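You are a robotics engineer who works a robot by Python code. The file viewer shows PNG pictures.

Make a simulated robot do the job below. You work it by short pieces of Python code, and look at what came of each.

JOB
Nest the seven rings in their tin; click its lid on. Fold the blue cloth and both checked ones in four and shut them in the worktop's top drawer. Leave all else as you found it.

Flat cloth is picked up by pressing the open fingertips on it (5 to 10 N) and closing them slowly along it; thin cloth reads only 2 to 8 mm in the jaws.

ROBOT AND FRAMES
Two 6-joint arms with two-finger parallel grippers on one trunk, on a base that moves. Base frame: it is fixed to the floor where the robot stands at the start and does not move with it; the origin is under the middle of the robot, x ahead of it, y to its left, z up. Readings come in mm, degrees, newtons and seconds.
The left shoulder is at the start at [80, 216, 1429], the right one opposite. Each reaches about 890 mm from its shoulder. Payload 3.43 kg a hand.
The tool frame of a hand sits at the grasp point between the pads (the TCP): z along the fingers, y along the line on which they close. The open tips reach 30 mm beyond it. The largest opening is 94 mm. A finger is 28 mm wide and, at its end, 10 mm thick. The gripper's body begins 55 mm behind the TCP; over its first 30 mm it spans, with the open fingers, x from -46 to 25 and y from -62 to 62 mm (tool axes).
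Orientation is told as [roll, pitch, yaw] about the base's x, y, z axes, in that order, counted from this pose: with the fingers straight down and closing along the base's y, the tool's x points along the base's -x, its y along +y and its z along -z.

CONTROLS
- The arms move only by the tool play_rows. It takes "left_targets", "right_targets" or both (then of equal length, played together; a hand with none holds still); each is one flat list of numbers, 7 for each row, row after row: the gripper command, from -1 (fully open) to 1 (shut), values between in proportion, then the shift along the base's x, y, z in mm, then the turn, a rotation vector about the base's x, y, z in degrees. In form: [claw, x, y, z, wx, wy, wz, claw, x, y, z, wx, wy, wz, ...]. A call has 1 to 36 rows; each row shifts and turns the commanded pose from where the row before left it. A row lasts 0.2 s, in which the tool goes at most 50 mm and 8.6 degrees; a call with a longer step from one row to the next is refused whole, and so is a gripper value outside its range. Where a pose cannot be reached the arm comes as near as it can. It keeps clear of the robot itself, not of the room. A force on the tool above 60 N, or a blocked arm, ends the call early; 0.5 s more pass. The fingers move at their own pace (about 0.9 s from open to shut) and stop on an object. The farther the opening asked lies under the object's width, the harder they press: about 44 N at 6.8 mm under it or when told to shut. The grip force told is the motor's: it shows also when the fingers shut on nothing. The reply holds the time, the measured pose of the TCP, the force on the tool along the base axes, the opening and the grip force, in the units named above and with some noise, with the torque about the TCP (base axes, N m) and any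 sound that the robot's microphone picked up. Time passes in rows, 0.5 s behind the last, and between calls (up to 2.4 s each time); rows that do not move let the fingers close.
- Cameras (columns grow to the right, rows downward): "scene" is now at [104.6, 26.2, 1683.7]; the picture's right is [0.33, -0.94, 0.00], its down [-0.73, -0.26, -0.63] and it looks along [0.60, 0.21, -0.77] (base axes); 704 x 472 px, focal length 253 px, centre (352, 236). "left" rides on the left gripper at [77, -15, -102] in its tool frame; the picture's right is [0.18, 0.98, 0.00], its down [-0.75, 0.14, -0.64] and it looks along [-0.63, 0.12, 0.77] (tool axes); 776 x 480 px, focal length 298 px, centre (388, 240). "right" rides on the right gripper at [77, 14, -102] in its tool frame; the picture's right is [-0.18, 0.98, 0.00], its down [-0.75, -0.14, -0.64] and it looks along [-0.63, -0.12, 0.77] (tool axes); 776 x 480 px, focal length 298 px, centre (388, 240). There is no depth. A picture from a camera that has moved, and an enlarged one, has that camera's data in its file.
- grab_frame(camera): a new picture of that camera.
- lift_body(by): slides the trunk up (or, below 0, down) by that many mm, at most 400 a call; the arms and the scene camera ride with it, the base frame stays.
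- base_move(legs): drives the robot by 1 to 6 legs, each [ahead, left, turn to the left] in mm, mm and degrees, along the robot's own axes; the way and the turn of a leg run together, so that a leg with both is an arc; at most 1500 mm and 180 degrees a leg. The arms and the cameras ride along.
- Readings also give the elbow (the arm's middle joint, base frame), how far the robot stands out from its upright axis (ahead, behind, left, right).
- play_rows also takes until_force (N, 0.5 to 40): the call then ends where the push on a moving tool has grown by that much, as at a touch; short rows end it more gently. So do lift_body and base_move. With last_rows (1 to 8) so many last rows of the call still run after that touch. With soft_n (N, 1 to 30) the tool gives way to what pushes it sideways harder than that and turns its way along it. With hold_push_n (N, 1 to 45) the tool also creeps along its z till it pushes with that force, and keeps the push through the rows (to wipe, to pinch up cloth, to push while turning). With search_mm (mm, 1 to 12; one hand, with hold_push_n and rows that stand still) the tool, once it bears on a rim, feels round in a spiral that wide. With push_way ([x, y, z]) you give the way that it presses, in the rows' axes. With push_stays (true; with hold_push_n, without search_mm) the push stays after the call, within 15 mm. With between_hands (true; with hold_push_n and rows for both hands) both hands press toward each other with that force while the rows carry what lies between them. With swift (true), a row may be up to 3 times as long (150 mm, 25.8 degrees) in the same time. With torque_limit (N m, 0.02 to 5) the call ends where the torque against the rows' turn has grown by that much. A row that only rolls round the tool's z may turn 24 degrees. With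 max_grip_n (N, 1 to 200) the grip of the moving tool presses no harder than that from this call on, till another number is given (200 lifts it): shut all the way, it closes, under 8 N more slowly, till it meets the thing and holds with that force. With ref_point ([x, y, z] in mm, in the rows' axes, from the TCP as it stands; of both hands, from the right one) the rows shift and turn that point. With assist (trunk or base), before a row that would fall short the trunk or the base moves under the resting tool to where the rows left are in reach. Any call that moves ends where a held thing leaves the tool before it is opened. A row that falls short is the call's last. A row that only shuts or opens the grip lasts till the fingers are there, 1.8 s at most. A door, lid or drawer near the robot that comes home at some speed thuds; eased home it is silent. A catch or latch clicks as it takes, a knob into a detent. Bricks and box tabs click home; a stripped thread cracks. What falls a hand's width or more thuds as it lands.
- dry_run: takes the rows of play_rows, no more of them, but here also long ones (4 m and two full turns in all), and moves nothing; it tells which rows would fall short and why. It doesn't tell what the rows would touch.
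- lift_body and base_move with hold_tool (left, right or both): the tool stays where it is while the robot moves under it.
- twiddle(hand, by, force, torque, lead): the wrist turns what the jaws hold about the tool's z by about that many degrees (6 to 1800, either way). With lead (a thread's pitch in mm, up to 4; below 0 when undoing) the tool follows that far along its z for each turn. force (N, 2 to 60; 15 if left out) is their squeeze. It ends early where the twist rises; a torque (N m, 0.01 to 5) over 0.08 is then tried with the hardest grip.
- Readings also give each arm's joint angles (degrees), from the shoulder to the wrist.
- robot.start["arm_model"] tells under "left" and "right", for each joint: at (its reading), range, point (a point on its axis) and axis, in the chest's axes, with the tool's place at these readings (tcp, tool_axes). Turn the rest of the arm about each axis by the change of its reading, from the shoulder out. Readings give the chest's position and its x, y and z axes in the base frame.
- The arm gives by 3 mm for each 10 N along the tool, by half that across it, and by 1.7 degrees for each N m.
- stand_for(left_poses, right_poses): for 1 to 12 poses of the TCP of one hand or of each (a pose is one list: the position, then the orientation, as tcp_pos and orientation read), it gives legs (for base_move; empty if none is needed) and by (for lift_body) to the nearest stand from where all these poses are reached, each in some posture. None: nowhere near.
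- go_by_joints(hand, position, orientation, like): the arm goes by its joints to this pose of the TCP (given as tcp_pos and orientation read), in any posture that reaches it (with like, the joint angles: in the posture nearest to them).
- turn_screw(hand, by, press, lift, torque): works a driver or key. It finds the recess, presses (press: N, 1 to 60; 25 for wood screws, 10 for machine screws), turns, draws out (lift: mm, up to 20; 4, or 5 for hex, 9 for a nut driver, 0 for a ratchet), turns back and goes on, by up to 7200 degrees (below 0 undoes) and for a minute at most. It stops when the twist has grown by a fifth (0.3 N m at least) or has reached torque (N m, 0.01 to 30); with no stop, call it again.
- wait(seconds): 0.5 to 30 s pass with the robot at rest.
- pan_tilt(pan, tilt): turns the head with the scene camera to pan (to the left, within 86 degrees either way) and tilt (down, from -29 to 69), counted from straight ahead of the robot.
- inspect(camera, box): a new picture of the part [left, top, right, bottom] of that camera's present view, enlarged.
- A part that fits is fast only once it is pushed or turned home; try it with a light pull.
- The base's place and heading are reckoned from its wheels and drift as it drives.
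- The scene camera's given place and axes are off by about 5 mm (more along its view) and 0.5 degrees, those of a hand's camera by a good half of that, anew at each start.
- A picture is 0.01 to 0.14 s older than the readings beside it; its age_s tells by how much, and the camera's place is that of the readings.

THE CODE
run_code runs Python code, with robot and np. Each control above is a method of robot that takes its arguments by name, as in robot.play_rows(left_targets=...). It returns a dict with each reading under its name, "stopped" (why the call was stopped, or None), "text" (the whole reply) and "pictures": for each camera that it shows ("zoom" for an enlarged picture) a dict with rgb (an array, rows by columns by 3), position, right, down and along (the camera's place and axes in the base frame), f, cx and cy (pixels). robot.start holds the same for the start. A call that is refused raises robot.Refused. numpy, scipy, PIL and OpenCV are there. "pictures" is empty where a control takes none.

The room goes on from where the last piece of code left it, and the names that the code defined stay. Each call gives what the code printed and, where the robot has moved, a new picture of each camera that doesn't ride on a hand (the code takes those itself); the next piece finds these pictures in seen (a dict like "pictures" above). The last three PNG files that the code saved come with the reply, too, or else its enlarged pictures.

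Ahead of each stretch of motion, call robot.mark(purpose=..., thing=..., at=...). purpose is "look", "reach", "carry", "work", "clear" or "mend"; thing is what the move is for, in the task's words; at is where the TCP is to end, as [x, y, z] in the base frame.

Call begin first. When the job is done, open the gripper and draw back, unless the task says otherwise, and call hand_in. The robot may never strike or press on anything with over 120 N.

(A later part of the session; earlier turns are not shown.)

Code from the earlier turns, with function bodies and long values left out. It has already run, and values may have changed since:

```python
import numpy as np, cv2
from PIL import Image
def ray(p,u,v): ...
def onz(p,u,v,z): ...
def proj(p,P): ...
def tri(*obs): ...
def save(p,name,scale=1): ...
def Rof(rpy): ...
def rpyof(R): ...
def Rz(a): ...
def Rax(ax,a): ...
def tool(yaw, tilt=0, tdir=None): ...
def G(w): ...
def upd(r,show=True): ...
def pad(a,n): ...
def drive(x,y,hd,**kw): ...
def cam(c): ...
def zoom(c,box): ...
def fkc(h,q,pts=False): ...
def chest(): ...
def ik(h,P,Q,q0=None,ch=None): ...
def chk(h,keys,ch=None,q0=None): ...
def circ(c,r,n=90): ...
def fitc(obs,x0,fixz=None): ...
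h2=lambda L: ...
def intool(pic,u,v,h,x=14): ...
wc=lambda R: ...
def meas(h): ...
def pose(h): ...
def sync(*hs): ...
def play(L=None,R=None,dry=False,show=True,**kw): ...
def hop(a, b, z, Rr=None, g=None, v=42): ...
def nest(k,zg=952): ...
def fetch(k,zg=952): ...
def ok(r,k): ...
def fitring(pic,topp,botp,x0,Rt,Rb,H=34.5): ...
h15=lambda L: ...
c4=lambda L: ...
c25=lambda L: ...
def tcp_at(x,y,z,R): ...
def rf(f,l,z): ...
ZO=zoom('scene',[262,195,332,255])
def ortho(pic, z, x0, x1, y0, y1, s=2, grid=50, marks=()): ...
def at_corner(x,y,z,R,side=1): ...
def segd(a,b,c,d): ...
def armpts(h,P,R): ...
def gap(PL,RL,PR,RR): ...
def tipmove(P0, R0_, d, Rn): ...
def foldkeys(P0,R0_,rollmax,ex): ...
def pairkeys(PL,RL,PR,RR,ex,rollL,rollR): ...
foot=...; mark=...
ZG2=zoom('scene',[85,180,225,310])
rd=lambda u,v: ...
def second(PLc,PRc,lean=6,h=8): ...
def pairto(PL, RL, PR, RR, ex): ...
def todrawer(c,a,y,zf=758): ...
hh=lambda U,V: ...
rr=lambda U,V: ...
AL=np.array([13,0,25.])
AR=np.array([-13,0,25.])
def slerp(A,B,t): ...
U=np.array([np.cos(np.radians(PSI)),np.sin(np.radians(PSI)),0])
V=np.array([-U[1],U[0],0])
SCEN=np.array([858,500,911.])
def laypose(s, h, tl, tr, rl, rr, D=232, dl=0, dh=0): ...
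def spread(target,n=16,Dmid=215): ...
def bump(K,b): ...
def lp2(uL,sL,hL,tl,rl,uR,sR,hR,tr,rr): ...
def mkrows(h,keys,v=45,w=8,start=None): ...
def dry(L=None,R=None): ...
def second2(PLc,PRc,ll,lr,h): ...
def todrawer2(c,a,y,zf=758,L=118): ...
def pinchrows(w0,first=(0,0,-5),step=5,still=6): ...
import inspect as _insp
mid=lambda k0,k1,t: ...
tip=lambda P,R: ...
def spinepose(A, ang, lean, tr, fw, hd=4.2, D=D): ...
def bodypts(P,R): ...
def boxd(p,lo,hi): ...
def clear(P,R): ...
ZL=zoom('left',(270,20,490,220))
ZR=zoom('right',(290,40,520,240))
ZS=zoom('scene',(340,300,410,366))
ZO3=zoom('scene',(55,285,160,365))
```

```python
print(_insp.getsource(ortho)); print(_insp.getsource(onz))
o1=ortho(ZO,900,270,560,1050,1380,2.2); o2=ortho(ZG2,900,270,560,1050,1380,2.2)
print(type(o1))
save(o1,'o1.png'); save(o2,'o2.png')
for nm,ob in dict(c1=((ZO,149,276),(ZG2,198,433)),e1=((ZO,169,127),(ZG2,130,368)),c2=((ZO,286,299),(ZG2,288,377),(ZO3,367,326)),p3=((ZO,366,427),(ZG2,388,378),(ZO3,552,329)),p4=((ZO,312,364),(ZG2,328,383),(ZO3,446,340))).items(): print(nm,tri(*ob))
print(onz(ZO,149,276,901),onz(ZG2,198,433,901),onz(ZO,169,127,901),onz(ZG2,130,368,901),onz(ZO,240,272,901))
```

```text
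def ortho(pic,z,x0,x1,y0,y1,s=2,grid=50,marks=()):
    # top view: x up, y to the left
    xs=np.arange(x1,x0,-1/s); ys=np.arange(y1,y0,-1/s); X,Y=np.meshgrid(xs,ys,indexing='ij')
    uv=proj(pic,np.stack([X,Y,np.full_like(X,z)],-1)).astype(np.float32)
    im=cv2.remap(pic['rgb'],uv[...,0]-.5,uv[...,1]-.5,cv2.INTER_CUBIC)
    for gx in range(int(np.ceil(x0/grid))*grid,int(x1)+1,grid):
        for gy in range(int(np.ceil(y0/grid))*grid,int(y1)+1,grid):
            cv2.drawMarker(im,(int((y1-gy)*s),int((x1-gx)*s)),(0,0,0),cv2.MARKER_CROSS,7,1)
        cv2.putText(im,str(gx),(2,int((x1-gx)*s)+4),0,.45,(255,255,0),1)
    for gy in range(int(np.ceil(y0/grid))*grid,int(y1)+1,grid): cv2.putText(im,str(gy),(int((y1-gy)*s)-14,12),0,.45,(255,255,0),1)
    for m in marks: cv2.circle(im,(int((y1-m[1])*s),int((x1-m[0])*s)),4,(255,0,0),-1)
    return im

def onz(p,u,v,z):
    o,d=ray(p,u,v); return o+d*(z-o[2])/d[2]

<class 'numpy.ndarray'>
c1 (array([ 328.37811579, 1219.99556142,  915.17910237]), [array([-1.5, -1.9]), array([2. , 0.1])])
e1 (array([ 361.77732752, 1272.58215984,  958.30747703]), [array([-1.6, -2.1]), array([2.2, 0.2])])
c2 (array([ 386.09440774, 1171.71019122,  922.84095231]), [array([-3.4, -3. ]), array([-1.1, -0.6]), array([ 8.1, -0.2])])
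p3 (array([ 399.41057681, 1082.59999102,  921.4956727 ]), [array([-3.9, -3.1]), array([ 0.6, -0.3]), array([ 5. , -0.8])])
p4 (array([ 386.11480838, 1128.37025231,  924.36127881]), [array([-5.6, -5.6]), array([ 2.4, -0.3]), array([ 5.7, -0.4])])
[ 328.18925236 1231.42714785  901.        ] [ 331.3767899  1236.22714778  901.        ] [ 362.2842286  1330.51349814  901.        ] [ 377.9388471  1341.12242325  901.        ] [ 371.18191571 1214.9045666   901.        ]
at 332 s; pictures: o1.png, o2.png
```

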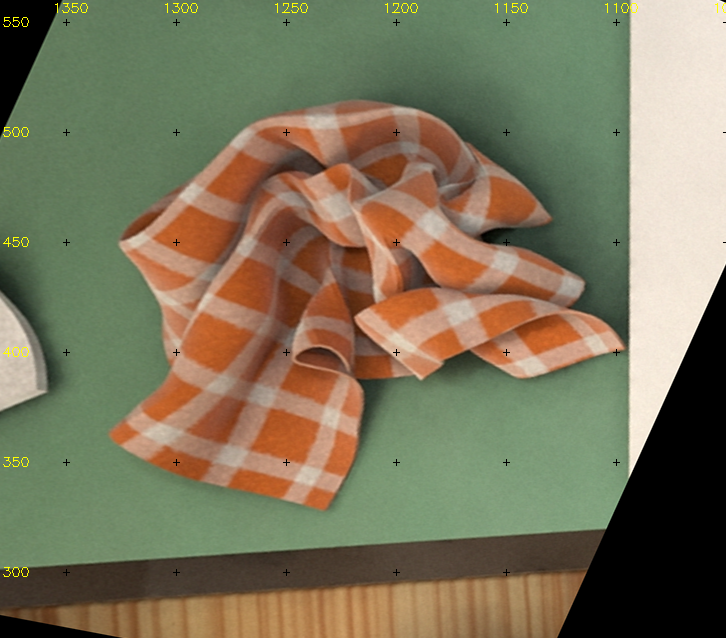

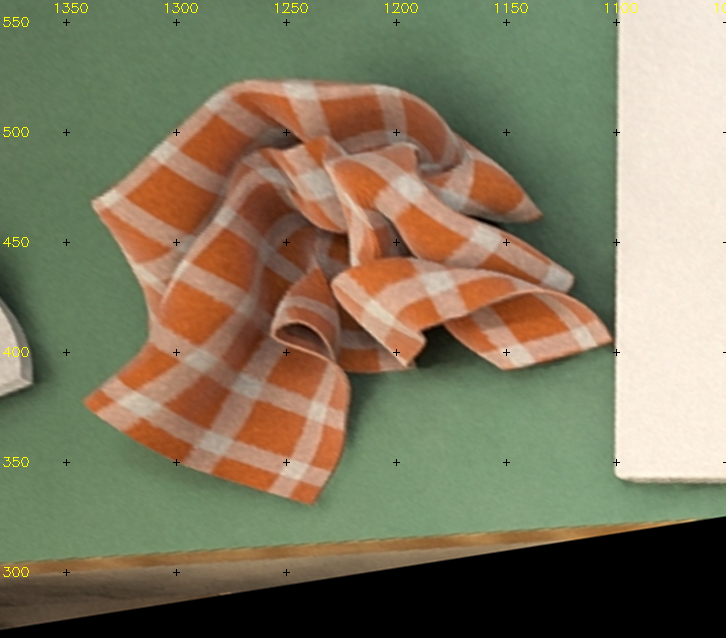

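```python
Rd=tool(-10,28)
P0=at_corner(646,392,770,Rd); P1=at_corner(646,367,760,Rd)
print(clear(P0,Rd),clear(P1,Rd))
KR=[(at_corner(590,385,890,tool(45,18,10)),tool(45,18,10),1,5),(at_corner(615,392,835,tool(0,26)),tool(0,26),1,6),(P0,Rd,1,3)]
for k in KR: print(clear(k[0],k[1]))
KL=[((540,620,1050),tool(85,25,-10),None,5),((520,780,1130),tool(110,25,60),None,5),((470,930,1150),tool(130,22,100),None,4)]
chk('left',KL); chk('right',KR)
r=play(L=KL,R=KR,dry=True)
```

```text
{'top': 8, 'front': 36, 'left': 240, 'right': 34, 'floor': 12} {'top': 9, 'front': 34, 'left': 263, 'right': 9, 'floor': 2}
{'top': 74, 'front': 106, 'left': 272, 'right': 89, 'floor': 130}
{'top': 54, 'front': 43, 'left': 256, 'right': 71, 'floor': 77}
{'top': 8, 'front': 36, 'left': 240, 'right': 34, 'floor': 12}
l [540, 620, 1050] q [-11, -25, 0, 144, 2, -94, 92] err 0.0 margin 3
l [520, 780, 1130] q [8, -12, 0, 147, -23, -115, 84] err 22.0 margin 0
l [470, 930, 1150] q [39, -3, 0, 142, -22, -115, 71] err 32.8 margin 0
r [590, 392, 922] q [-32, -15, 0, 115, -8, -84, -8] err 0.0 margin 31
r [614, 392, 868] q [-34, -14, 0, 102, -17, -69, 43] err 0.0 margin 45
r [643, 392, 803] q [-34, -7, 0, 83, -24, -60, 58] err 0.0 margin 55
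14 rows: left hand would fall short: row 7, 8, 9, 10, 11, 12, 13, 14 (row 7: joint 3 at its end (1 is at the shoulder); short by 37.0 mm and 7.0 degrees; no clear posture reaches the last pose from here; it does with the base -141.0 mm ahead and -141.0 to the left; it does with the tool turned by [9.0, -11.0, -5.0] degrees about the base axes; with assist the robot looks for a place from which the rows are in reach)
at 332 s; pictures: scene
```

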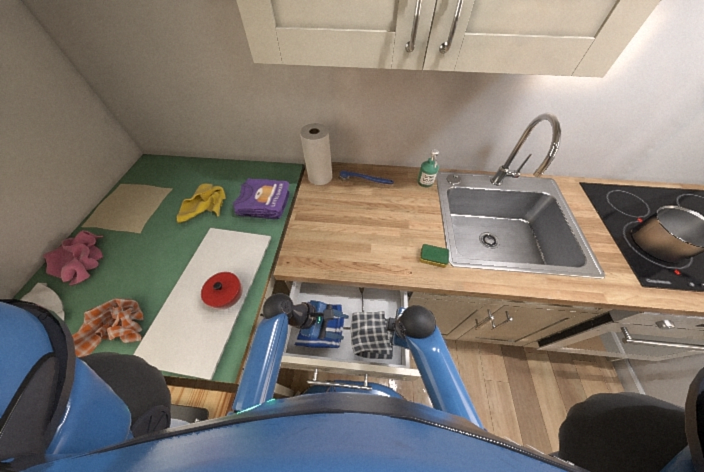

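```python
Rd=tool(-10,33)
P0=at_corner(646,392,768,Rd); P1=at_corner(646,367,760,Rd)
print(clear(P0,Rd),clear(P1,Rd))
KR=[(at_corner(590,385,890,tool(45,18,10)),tool(45,18,10),1,5),(at_corner(615,392,830,tool(0,30)),tool(0,30),1,6),(P0,Rd,1,3)]
KL=[((590,600,1030),tool(85,22,-20),None,4),((630,780,1090),tool(105,20,20),None,5),((570,960,1110),tool(125,22,60),None,5)]
chk('left',KL)
r=play(L=KL,R=KR,dry=True)
if 'every row' in r['text']:
    robot.mark(purpose='work',thing='grey checked cloth (square up its upper half)',at=P1.tolist())
    r=play(L=KL,R=KR)
    c=cam('right'); Image.fromarray(mark(c,[np.r_[(meas('right')[0]+meas('right')[1]@np.array([13,s,30]))[:2],760] for s in(-10,10)])).save('r.png'); save(zoom('scene',(330,280,420,366)),'z.png')
```

```text
{'top': 18, 'front': 29, 'left': 237, 'right': 35, 'floor': 9} {'top': 20, 'front': 27, 'left': 261, 'right': 11, 'floor': 1}
l [590, 600, 1030] q [-12, -15, 0, 134, 5, -97, 93] err 0.0 margin 13
l [630, 780, 1090] q [15, 1, 0, 132, 0, -112, 85] err 0.0 margin 3
l [570, 960, 1110] q [39, 9, 0, 125, -6, -113, 78] err 0.0 margin 2
rows raised left 4 -> 5
15 rows: every row is in reach
rows raised left 4 -> 5
t=336.3 stop=None
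 l p=[569.4, 961.0, 1109.9] o=[-20.0, -9.1, 126.5] F=[-0.6, 0.4, 0.8] w=50.0 g=0.0 q=[39, 9, 0, 125, -6, -113, 77]
 r p=[640.5, 392.7, 800.2] o=[0.0, -33.2, -9.9] F=[-0.8, -0.2, 0.6] w=0.0 g=31.7 q=[-37, -8, 0, 82, -31, -56, 65]
  left joints allow a turn about the tool's z of: [250.0, -90.0] | right joints allow a turn about the tool's z of: [100.0, -230.0]
at 336 s; pictures: scene, r.png, z.png
```

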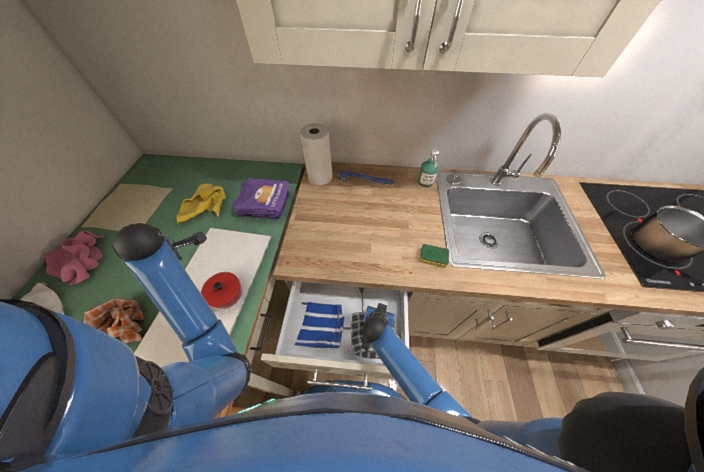

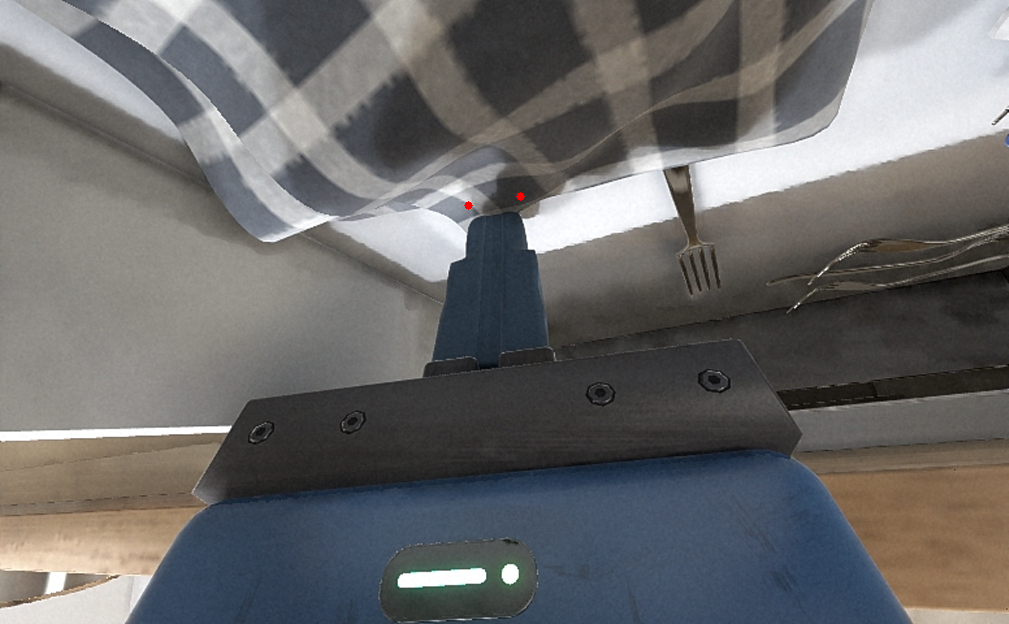

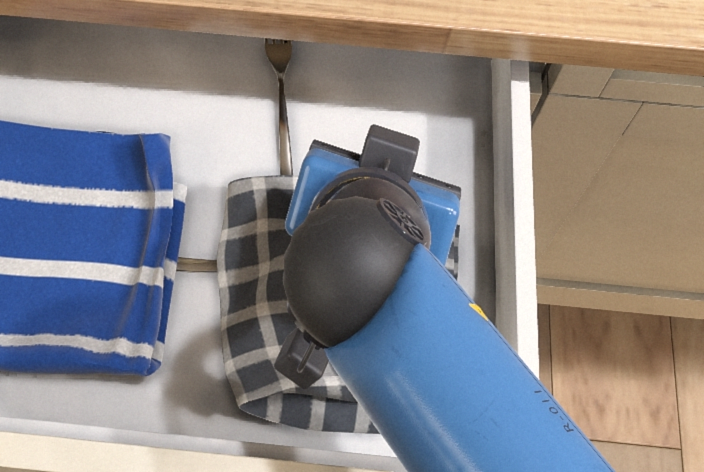

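```python
rows=np.array([[1,0,0,-6,0,0,0]]+[[1,0,0,0,0,0,0]]*3+[[1,0,-6,0,0,0,0]]*4,float)
r=play(R=rows,hold_push_n=4,push_way=[0,0,-1])
save(cam('right'),'r.png'); save(zoom('scene',(330,280,420,366)),'z.png')
```

```text
t=338.3 stop=None
 l p=[569.2, 960.5, 1109.6] o=[-20.0, -9.0, 126.5] F=[-1.1, 1.1, 0.8] w=50.0 g=0.0 q=[39, 9, 0, 125, -6, -113, 77]
 r p=[640.9, 369.3, 793.9] o=[0.1, -33.2, -9.8] F=[-0.5, 1.3, 4.6] w=0.0 g=32.1 q=[-33, -10, 0, 83, -30, -53, 62]
  right joints allow a turn about the tool's z of: [110.0, -230.0]
at 338 s; pictures: scene, r.png, z.png
```

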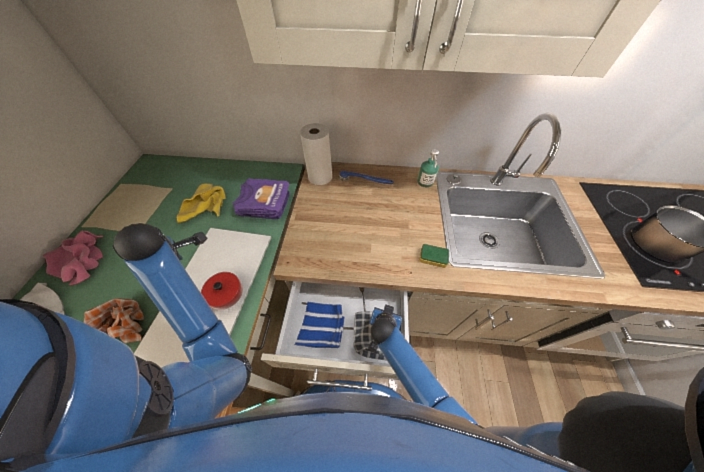

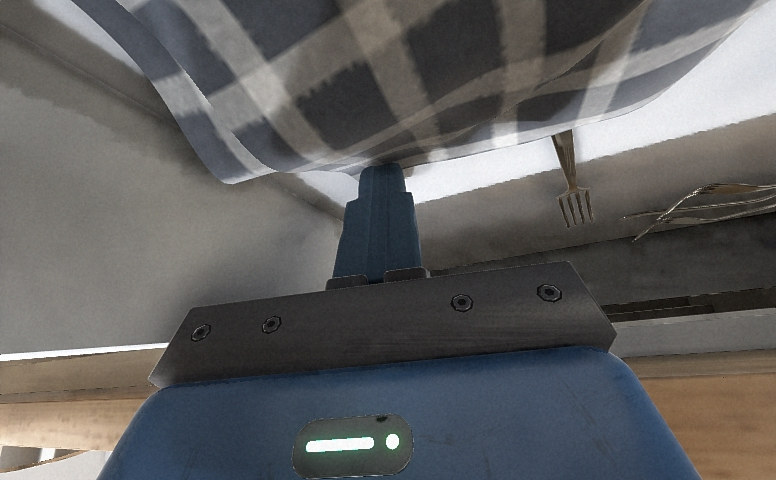

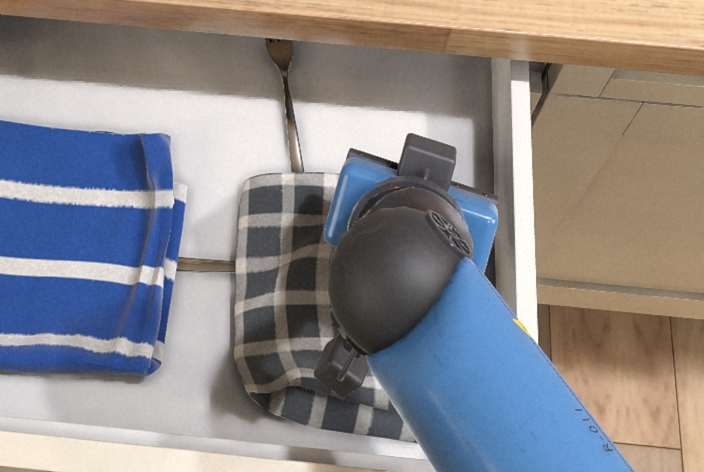

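```python
print(AL,AR,U,V,SCEN)
PR,RR=pose('right')
KR=[(PR+[-6,4,22],RR,None,1),(PR+[-50,10,90],RR,G(44),2),((600,340,1000),tool(5,38),G(44),3),((640,230,1150),tool(25,50),G(44),5)]
for k in KR[:3]: print(clear(k[0],k[1]))
Ro=tool(160,22)
c1=np.array([329,1230.]); e1=np.array([np.cos(np.radians(-20)),np.sin(np.radians(-20))]); e2=np.array([-e1[1],e1[0]])
cc=c1+27*e1+34*e2; Po=at_corner(*cc,908,Ro); print(cc,Po)
KL=[((480,1090,1110),tool(145,24,100),None,5),(Po+[15,-40,165],tool(160,24,135),None,5)]
chk('left',KL); chk('left',[(Po+[15,-40,65],tool(160,24,135)),(Po,Ro),(Po+[0,0,200],tool(150,50,110))],(222.5,431.8,1358.5,5.1))
r=play(L=KL,R=KR,dry=True)
```

```text
[13.  0. 25.] [-13.   0.  25.] [0.70710678 0.70710678 0.        ] [-0.70710678  0.70710678  0.        ] [858. 500. 911.]
{'top': 26, 'front': 21, 'left': 258, 'right': 20, 'floor': 25}
{'top': 70, 'front': 34, 'left': 262, 'right': 62, 'floor': 93}
{'top': 98, 'front': 140, 'left': 357, 'right': 133, 'floor': 210}
[ 366.00038563 1252.71500524] [ 365.23435544 1252.99381743  940.68540135]
l [480, 1090, 1110] q [54, 18, 0, 112, -17, -110, 78] err 0.0 margin 5
l [380, 1213, 1106] q [67, 33, 0, 86, -22, -106, 79] err 0.0 margin 9
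l [380, 1213, 1006] q [68, 33, 0, 86, -22, -106, 79] err 0.0 margin 9
l [365, 1253, 941] q [70, 43, 0, 56, -22, -96, 82] err 0.0 margin 19
l [365, 1253, 1141] q [68, 32, 0, 104, -27, -92, 65] err 0.0 margin 23
11 rows: right hand would fall short: row 10, 11 (row 10: joint 3 at its end (1 is at the shoulder); short by 10.0 mm and 1.0 degrees; no clear posture reaches the last pose from here; it does with the base 0.0 mm ahead and 100.0 to the left; it does with the tool turned by [2.0, 13.0, 8.0] degrees about the base axes; with assist the robot looks for a place from which the rows are in reach)
at 338 s; pictures: scene
```

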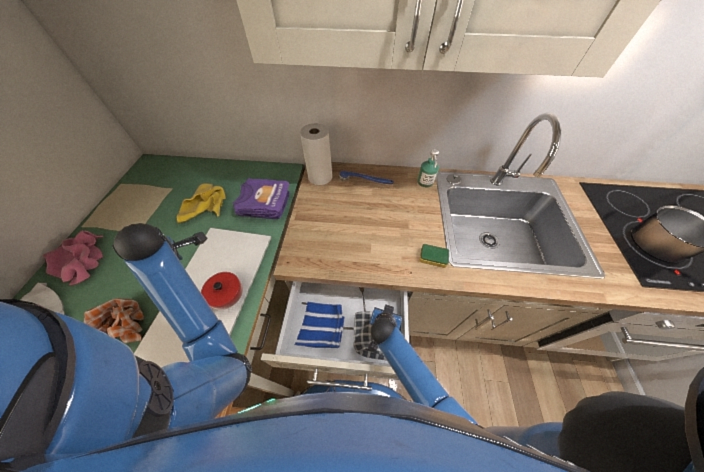

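```python
KR[-1]=((665,230,1140),tool(25,50),G(44),5)
r=play(L=KL,R=KR,dry=True)
if 'every row' in r['text']:
    robot.mark(purpose='reach',thing='orange checked cloth',at=Po.tolist())
    r=play(L=KL,R=KR)
    cA=cam('left')
    r=upd(robot.lift_body(by=-95)); sync()
    cB=cam('left'); save(cA,'l0.png'); save(cB,'l.png'); ZG=zoom('scene',(335,305,425,390)); save(ZG,'z.png')
```

```text
11 rows: every row is in reach
t=341.8 stop=None
 l p=[380.1, 1213.0, 1105.2] o=[-10.5, -21.6, 161.8] F=[0.6, 1.3, 0.6] w=50.0 g=0.1 q=[68, 33, 0, 86, -22, -106, 79]
 r p=[665.8, 229.5, 1139.0] o=[0.0, -49.8, 24.9] F=[-0.6, 0.1, 0.6] w=43.9 g=0.0 q=[22, -15, 0, 144, 30, -88, -31]
  left joints allow a turn about the tool's z of: [250.0, -90.0] | right joints allow a turn about the tool's z of: [200.0, -140.0]
t=343.6 stop=None
 l p=[380.8, 1213.7, 1010.9] o=[-10.5, -21.6, 161.8] F=[-0.6, 0.2, 2.1] w=50.0 g=0.1 q=[68, 33, 0, 85, -22, -106, 79]
 r p=[665.8, 229.4, 1044.1] o=[0.0, -49.8, 24.8] F=[-1.7, 0.7, 1.6] w=43.9 g=0.0 q=[22, -15, 0, 144, 30, -88, -31]
at 344 s; pictures: scene, l0.png, l.png, z.png
```

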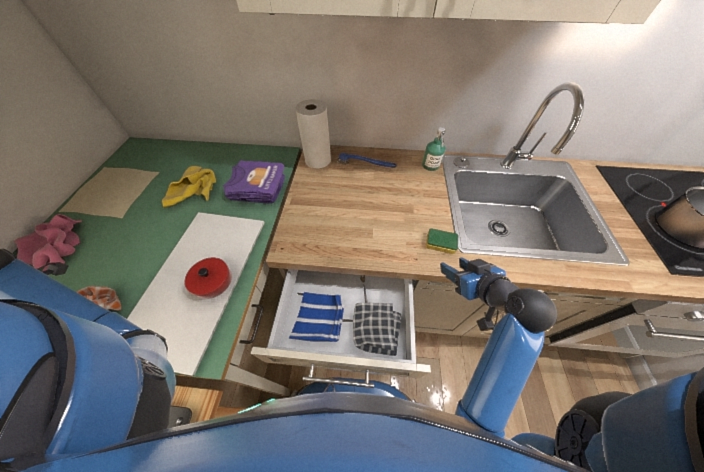

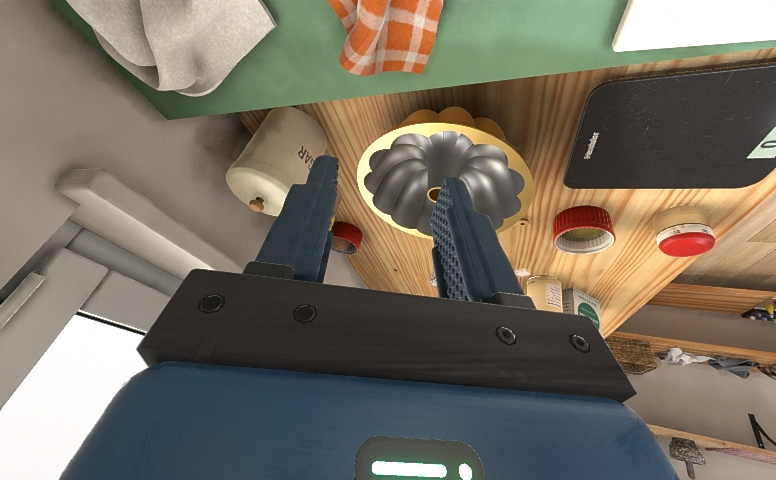

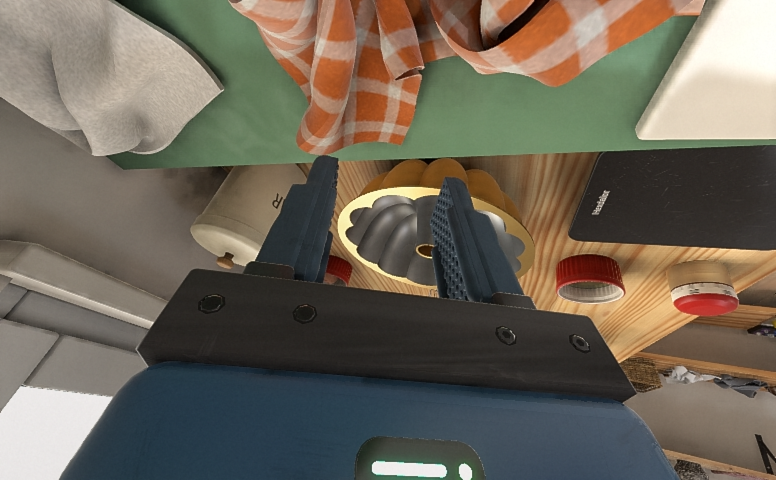

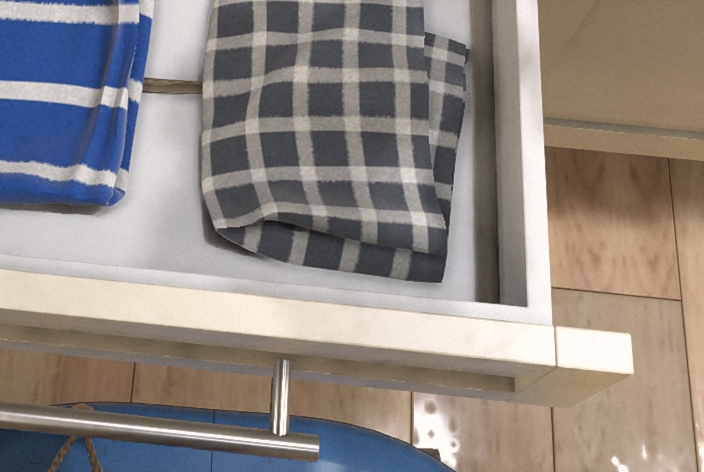

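```python
ZG=zoom('scene',(280,275,420,369)); save(ortho(ZG,764,460,700,290,700,2.4),'o.png')
zb=zoom('left',(270,20,470,170)); save(zb,'l.png')
print('c1',tri((cA,422,73),(cB,404,144)))
print('e1',tri((cA,340,60),(cB,297,141)))
print(onz(cB,404,144,901),onz(cA,422,73,901))
```

```text
c1 (array([ 332.34394782, 1240.694924  ,  901.01678261]), [array([1.1, 0.3]), array([-1.4, -0.4])])
e1 (array([ 371.21197543, 1296.40989729,  943.64914514]), [array([0.3, 0.3]), array([-0.5, -0.3])])
[ 331.96942055 1239.65011943  901.        ] [ 332.70519992 1241.74582664  901.        ]
at 344 s; pictures: o.png, l.png
```

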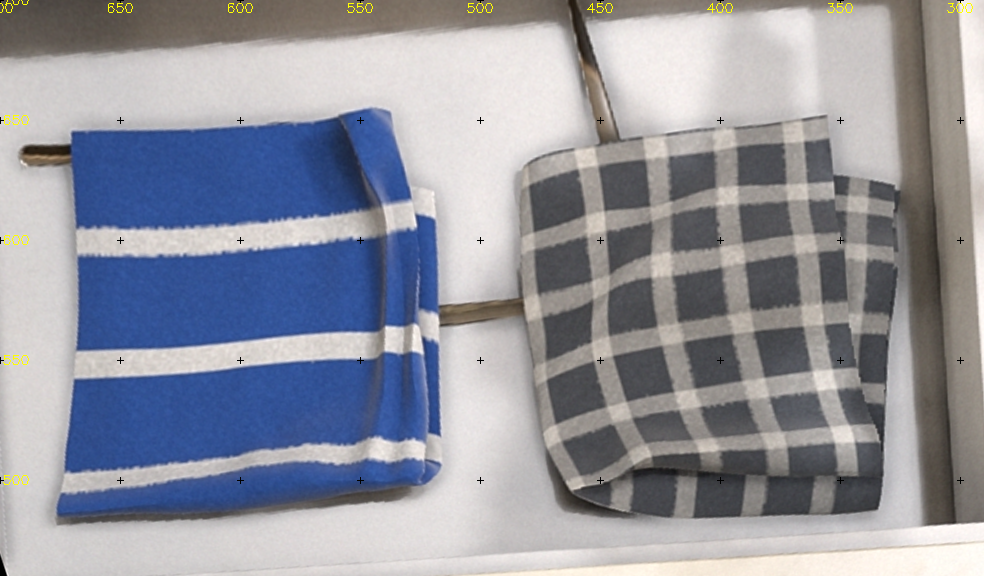

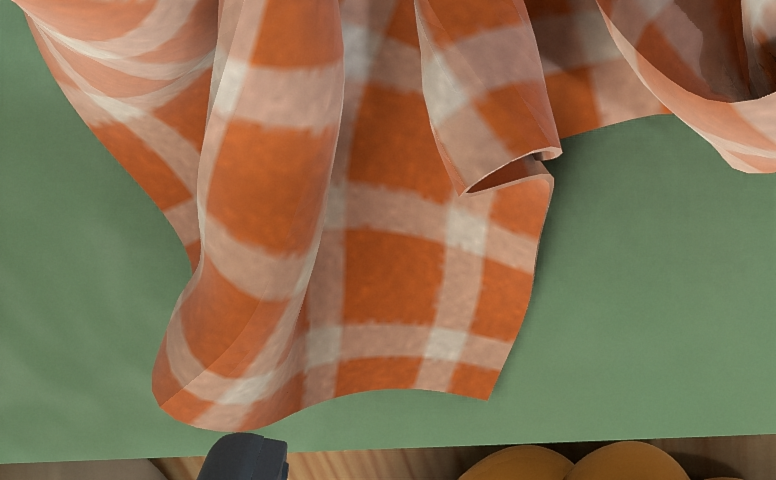

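```python
pts=dict(c1=(488,400),E1a=(523,325),E1b=(538,245),E1c=(553,178),E2a=(410,389),E2b=(330,402),E2c=(300,415),foot=(330,215))
for k,v in pts.items(): print(k,np.round(onz(zb,*v,901),1))
print(tri((cA,436,22),(cB,417,103)))
save(ortho(zb,901,310,430,1190,1330,5,grid=20),'o.png')
```

```text
c1 [ 331. 1242.  901.]
E1a [ 351.9 1230.4  901. ]
E1b [ 370.7 1224.7  901. ]
E1c [ 384.2 1220.1  901. ]
E2a [ 334.3 1261.4  901. ]
E2b [ 330.2 1284.2  901. ]
E2c [ 325.9 1294.3  901. ]
foot [ 379.6 1268.   901. ]
(array([ 381.14505662, 1220.6136622 ,  922.82885892]), [array([1.9, 0.5]), array([-2.5, -0.7])])
at 344 s; pictures: o.png
```

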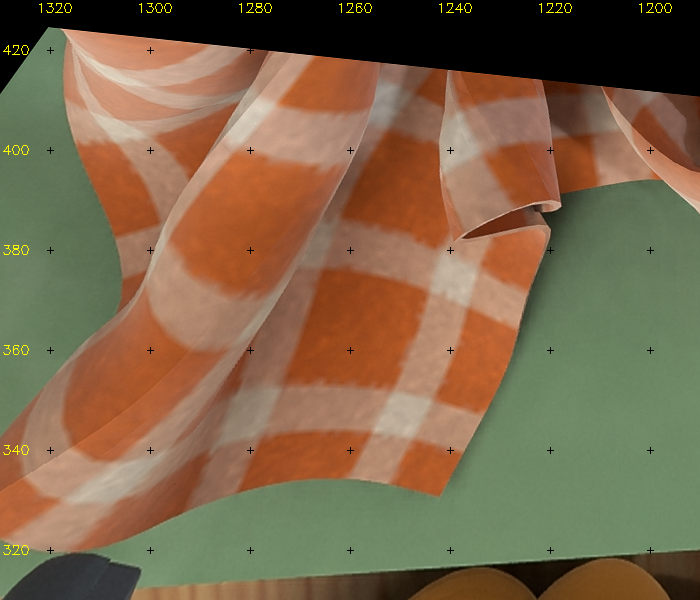

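```python
Ro=tool(159,21); Po=at_corner(363,1259,911,Ro)
KL=[(Po+[2,-6,32],Ro,G(40),2),(Po,Ro,G(40),2)]
r=play(L=KL)
c=cam('left'); Image.fromarray(mark(c,foot('left',902))).save('l.png')
```

```text
t=344.8 stop=None
 l p=[361.7, 1259.5, 944.2] o=[-0.1, -21.1, 159.1] F=[0.5, 0.1, 4.6] w=40.0 g=0.1 q=[71, 44, 0, 54, -21, -95, 81]
 r p=[665.8, 229.4, 1043.8] o=[0.0, -49.8, 24.8] F=[-1.3, -0.7, 1.0] w=43.9 g=0.1 q=[22, -15, 0, 144, 30, -88, -31]
  left joints allow a turn about the tool's z of: [250.0, -90.0]
at 345 s; pictures: scene, l.png
```

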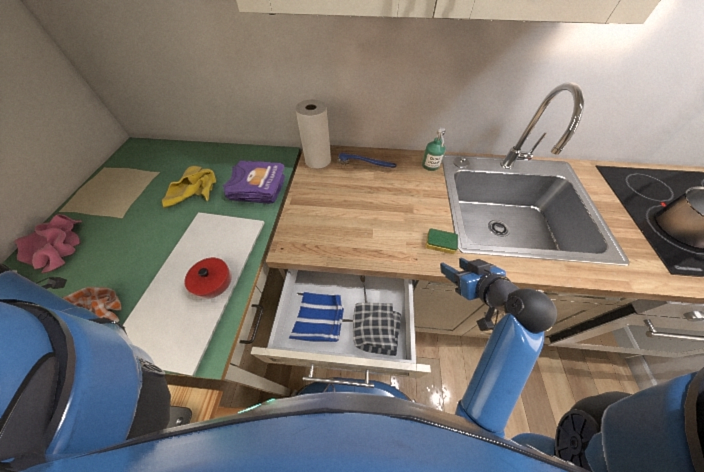

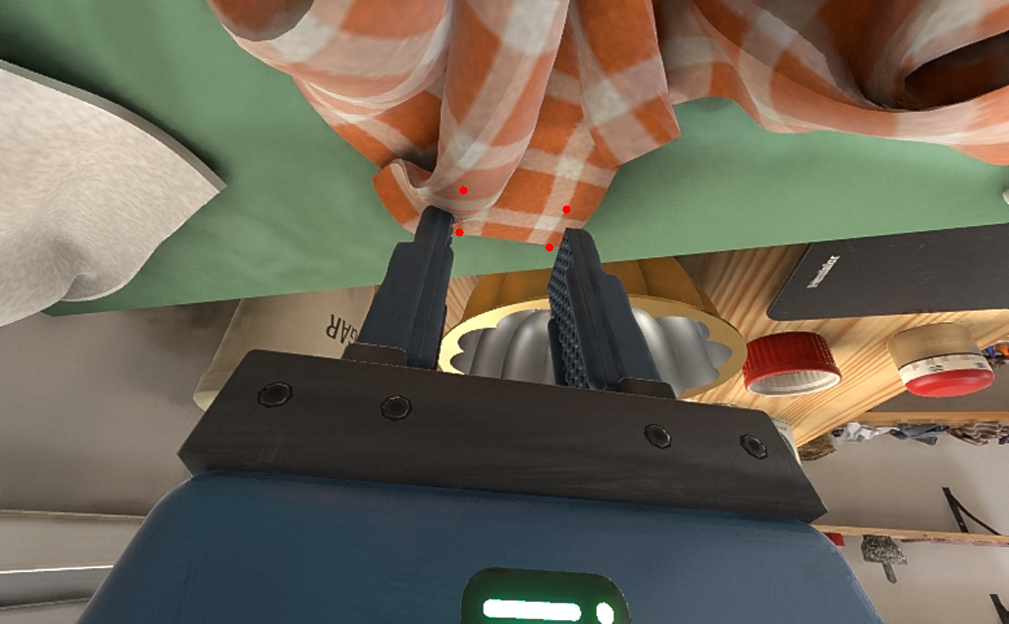

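```python
robot.mark(purpose='reach',thing='orange checked cloth (corner)',at=(Po+[3,0,-9]).tolist())
r=play(L=pinchrows(40,first=(3,0,-6),step=5,still=5),hold_push_n=11,push_way=[0,0,-1])
save(cam('left'),'l.png')
```

```text
t=353.3 stop=None
 l p=[365.7, 1261.0, 935.4] o=[-0.7, -21.0, 159.2] F=[0.1, 4.2, 11.0] w=7.5 g=13.5 q=[70, 44, 0, 52, -21, -92, 82]
 r p=[665.5, 228.6, 1043.5] o=[0.1, -49.8, 24.8] F=[-1.7, -1.3, 1.3] w=43.9 g=0.0 q=[22, -15, 0, 144, 30, -88, -31]
  left joints allow a turn about the tool's z of: [250.0, -90.0]
at 353 s; pictures: scene, l.png
```

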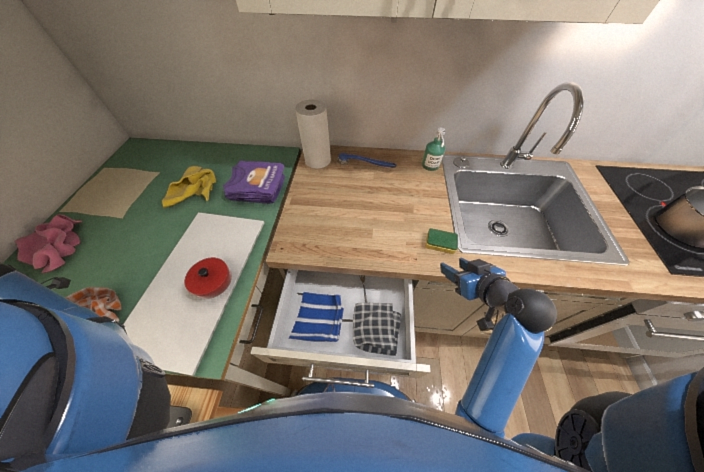

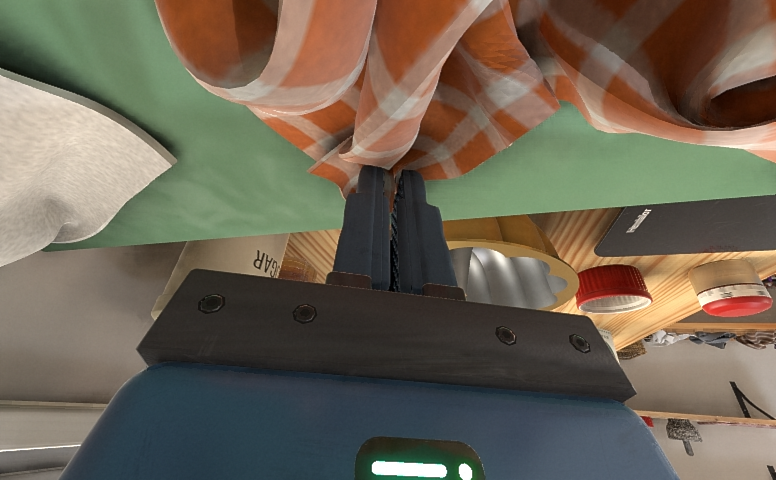

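```python
sync('left'); PL,RL=pose('left')
robot.mark(purpose='carry',thing='orange checked cloth',at=[812,575,1360])
KL=[(PL,RL,1,1),(PL+[2,-2,25],RL,1,1),((385,1245,1060),tool(150,34,125),1,3)]
r=play(L=KL)
save(cam('left'),'l.png')
```

```text
t=355.3 stop=None
 l p=[383.1, 1243.0, 1054.6] o=[-14.8, -30.5, 154.3] F=[0.5, 1.3, 0.1] w=1.9 g=44.1 q=[66, 35, 0, 87, -28, -100, 69]
 r p=[665.7, 229.4, 1043.7] o=[0.0, -49.8, 24.8] F=[-1.9, -0.4, 0.6] w=43.9 g=0.0 q=[22, -15, 0, 144, 30, -88, -31]
  left joints allow a turn about the tool's z of: [240.0, -100.0]
at 355 s; pictures: scene, l.png
```

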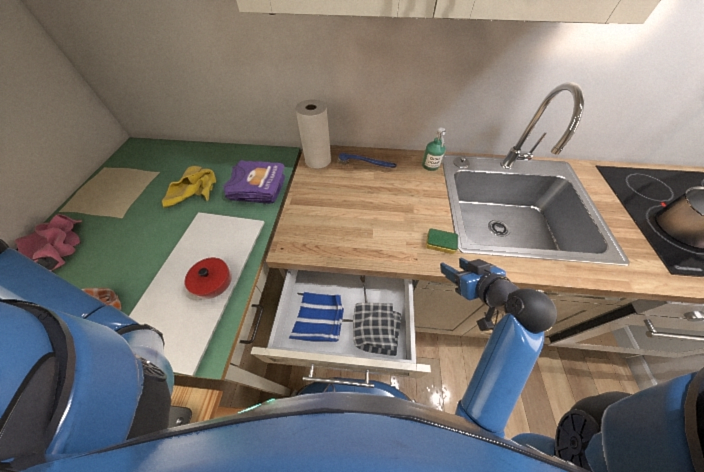

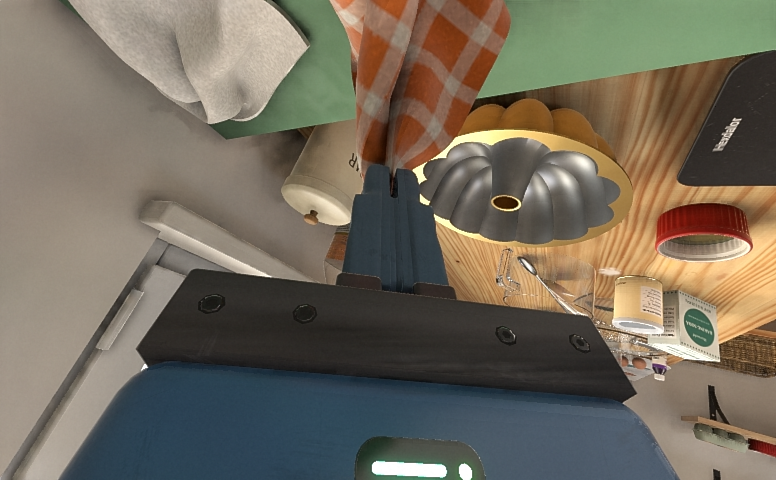

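```python
sh=np.array([283,651.])
def pol(az,r,z): return (sh[0]+r*np.cos(np.radians(az)),sh[1]+r*np.sin(np.radians(az)),z)
KL=[((405,1235,1220),tool(125,55,105),1,5),((425,1225,1385),tool(92,76),1,6),(pol(62,590,1395),tool(66,78),1,4),(pol(42,585,1395),tool(42,78),1,5),(pol(20,565,1390),tool(16,78),1,5),(pol(3,545,1375),tool(-3,78),1,4),((812,575,1365),tool(-15,78),1,4)]
chk('left',KL)
r=play(L=KL,dry=True)
if 'every row' in r['text']:
    r=play(L=KL)
    r=upd(robot.wait(seconds=1.0),False)
    cR=cam('right'); save(cR,'r.png'); save(cam('left'),'l.png'); ZS=zoom('scene',(230,90,430,290)); save(ZS,'z.png')
```

```text
l [405, 1235, 1220] q [63, 36, 0, 110, -29, -96, 40] err 0.0 margin 19
l [425, 1225, 1385] q [63, 45, 0, 120, -23, -90, 6] err 0.0 margin 25
l [560, 1172, 1395] q [55, 45, 0, 122, -6, -89, 1] err 0.0 margin 25
l [718, 1042, 1395] q [37, 45, 0, 123, 0, -90, 0] err 0.0 margin 24
l [814, 844, 1390] q [17, 43, 0, 127, 6, -92, -1] err 0.0 margin 20
l [827, 680, 1375] q [1, 40, 0, 131, 9, -93, -1] err 0.0 margin 16
l [812, 575, 1365] q [-10, 38, 0, 133, 10, -93, -2] err 0.0 margin 14
33 rows: every row is in reach
t=362.8 stop=None
 l p=[811.1, 574.5, 1364.8] o=[0.7, -77.8, -16.1] F=[-2.3, 0.4, 0.5] w=1.9 g=43.7 q=[-9, 38, 0, 133, 11, -93, -2]
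 r p=[665.7, 229.0, 1043.5] o=[0.1, -49.8, 24.8] F=[-0.6, -0.3, 0.3] w=43.9 g=0.1 q=[22, -15, 0, 144, 30, -88, -31]
  left joints allow a turn about the tool's z of: [170.0, -170.0]
at 365 s; pictures: scene, r.png, l.png, z.png
```

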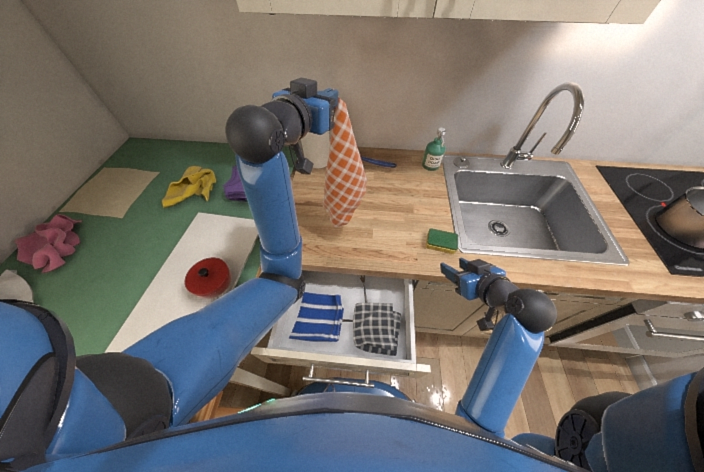

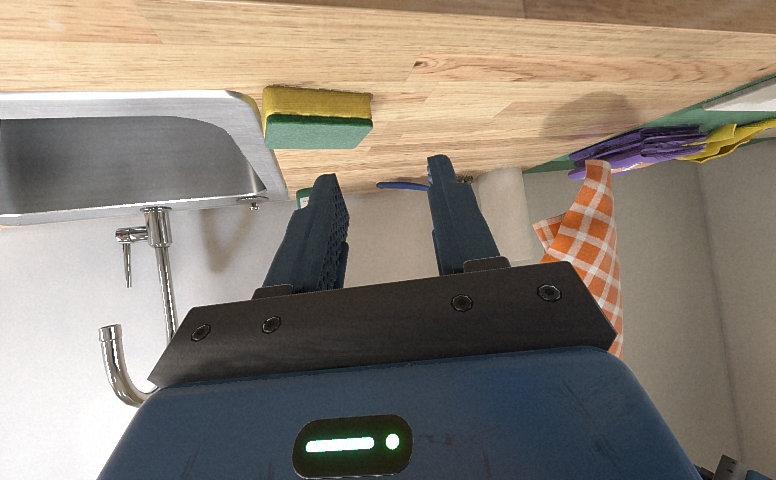

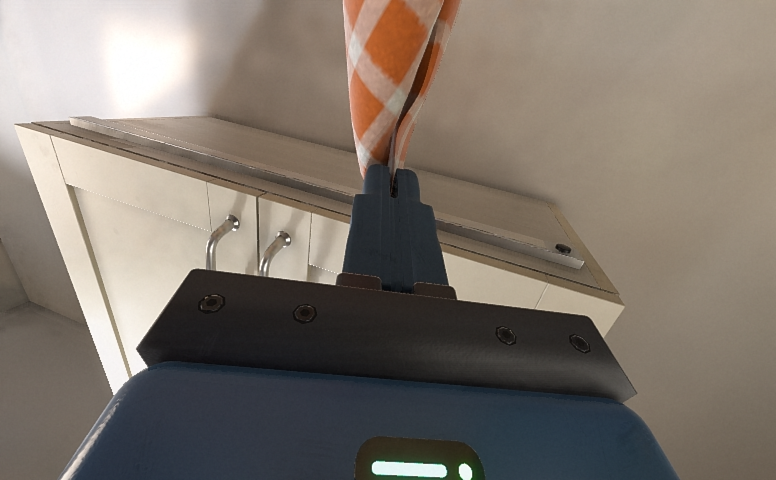

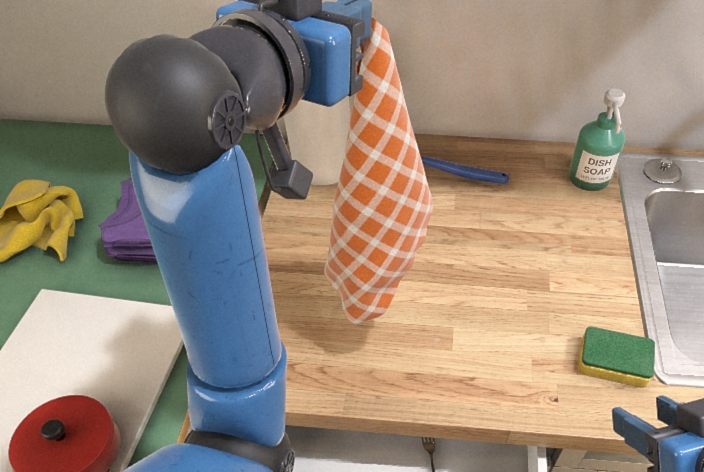

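```python
ZR=zoom('right',(500,145,660,375)); save(ZR,'r.png'); ZS=zoom('scene',(305,140,385,235)); save(ZS,'z.png'); ZL=zoom('left',(280,0,520,200)); save(ZL,'l.png')
print(ZR['rgb'].shape,ZS['rgb'].shape)
```

```text
(480, 776, 3) (472, 704, 3)
at 368 s; pictures: r.png, z.png, l.png
```

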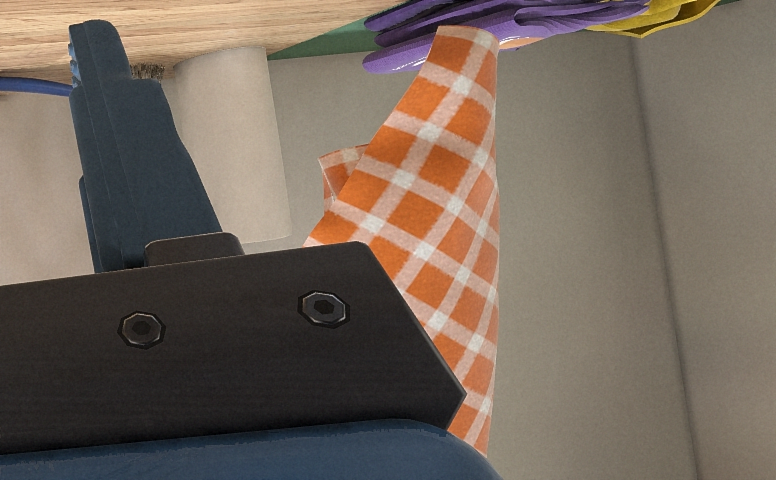

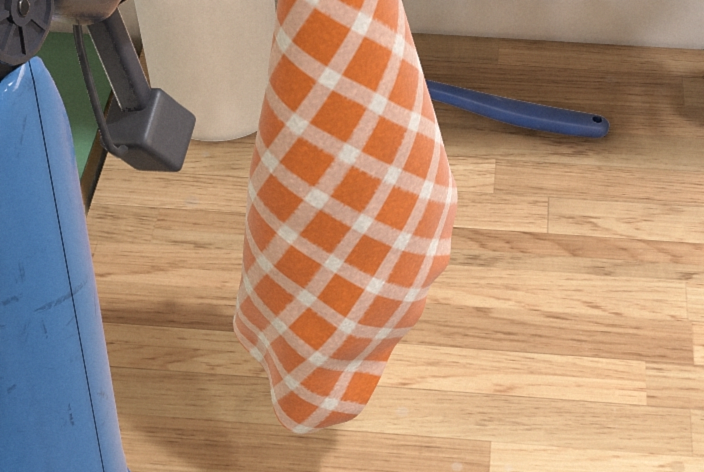

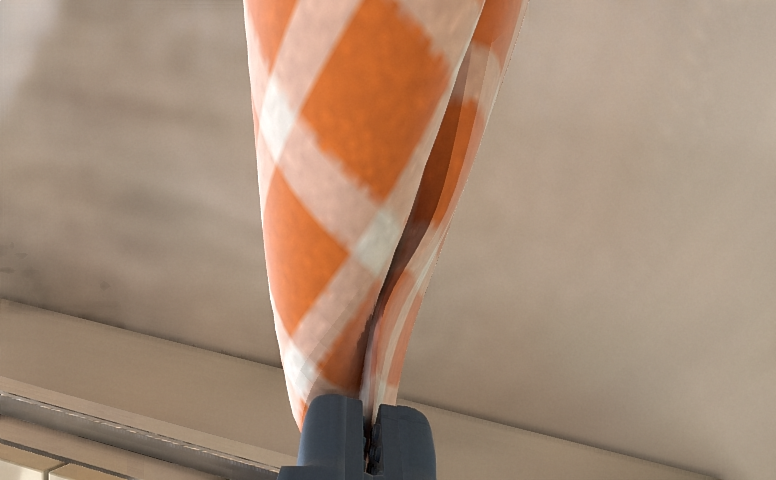

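```python
print('bottom',tri((ZR,438,26),(ZS,358,418)))
print('bottom2',tri((ZR,495,38),(ZS,293,432)))
for z in (1060,1080,1100,1120): 
    X=onz(ZR,319,158,z); print(z,np.round(X),np.round(proj(ZS,X)))
p,R=meas('left'); A=p+R@AL; print(A)
o,d=ray(ZR,319,158)
for t in range(380,560,20): X=o+d*t; print(t,np.round(X),round(np.linalg.norm(X-A)),np.round(proj(ZS,X)))
```

```text
bottom (array([792.9958699 , 541.14934953, 988.74732736]), [array([-7.6,  6. ]), array([-3.8,  5.8])])
bottom2 (array([779.26070494, 575.20099521, 995.75341463]), [array([ 6.1, -4.2]), array([ 2.7, -4.5])])
1060 [-1739. -2203.  1060.] [-2634. -2595.]
1080 [-6548. -7238.  1080.] [-1587. -1603.]
1100 [-11356. -12274.   1100.] [-1451. -1474.]
1120 [-16165. -17310.   1120.] [-1397. -1424.]
[ 832.11728687  569.26839616 1346.21067463]
380 [ 807.  464. 1049.] 316 [485. 359.]
400 [ 821.  479. 1049.] 311 [464. 338.]
420 [ 835.  493. 1049.] 307 [443. 318.]
440 [ 848.  508. 1049.] 304 [422. 299.]
460 [ 862.  522. 1049.] 302 [402. 280.]
480 [ 876.  536. 1049.] 302 [382. 261.]
500 [ 890.  551. 1049.] 303 [363. 243.]
520 [ 904.  565. 1049.] 306 [345. 225.]
540 [ 917.  580. 1049.] 309 [326. 208.]
at 368 s; pictures: none, as the robot has not moved
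```

```python
PL,RL=pose('left'); A=PL+RL@AL
R1=tool(-58,78); KL=[(np.array([832,575,1346])-R1@AL,R1,1,8)]
KR=[((790,350,1080),tool(80,85),G(44),10)]
chk('left',KL); chk('right',KR); print(gap(KL[-1][0],R1,KR[-1][0],KR[-1][1]))
r=play(L=KL,R=KR,dry=True)
if 'every row' in r['text']:
    robot.mark(purpose='reach',thing='orange checked cloth (second corner)',at=[840,520,1090])
    r=play(L=KL,R=KR)
    r=upd(robot.wait(seconds=1.0),False)
    cR=cam('right'); save(cR,'r.png'); ZS=zoom('scene',(295,95,415,240)); save(ZS,'z.png')
```

```text
l [820, 593, 1364] q [9, 45, 0, 111, 69, -94, -23] err 0.0 margin 21
r [790, 350, 1080] q [15, 15, 0, 95, 85, -91, -70] err 0.0 margin 24
(375, np.float64(0.0), 21, np.float64(0.0), 24)
10 rows: every row is in reach
t=372.2 stop=None
 l p=[820.0, 594.1, 1363.9] o=[0.4, -78.1, -58.7] F=[-1.7, -2.2, -0.2] w=1.9 g=44.5 q=[9, 45, 0, 111, 70, -94, -24]
 r p=[789.0, 350.1, 1079.8] o=[-3.5, -85.1, 83.4] F=[0.8, 0.6, -0.8] w=43.9 g=0.1 q=[15, 15, 0, 95, 85, -91, -70]
  left joints allow a turn about the tool's z of: [140.0, -190.0] | right joints allow a turn about the tool's z of: [240.0, -100.0]
at 373 s; pictures: scene, r.png, z.png
```

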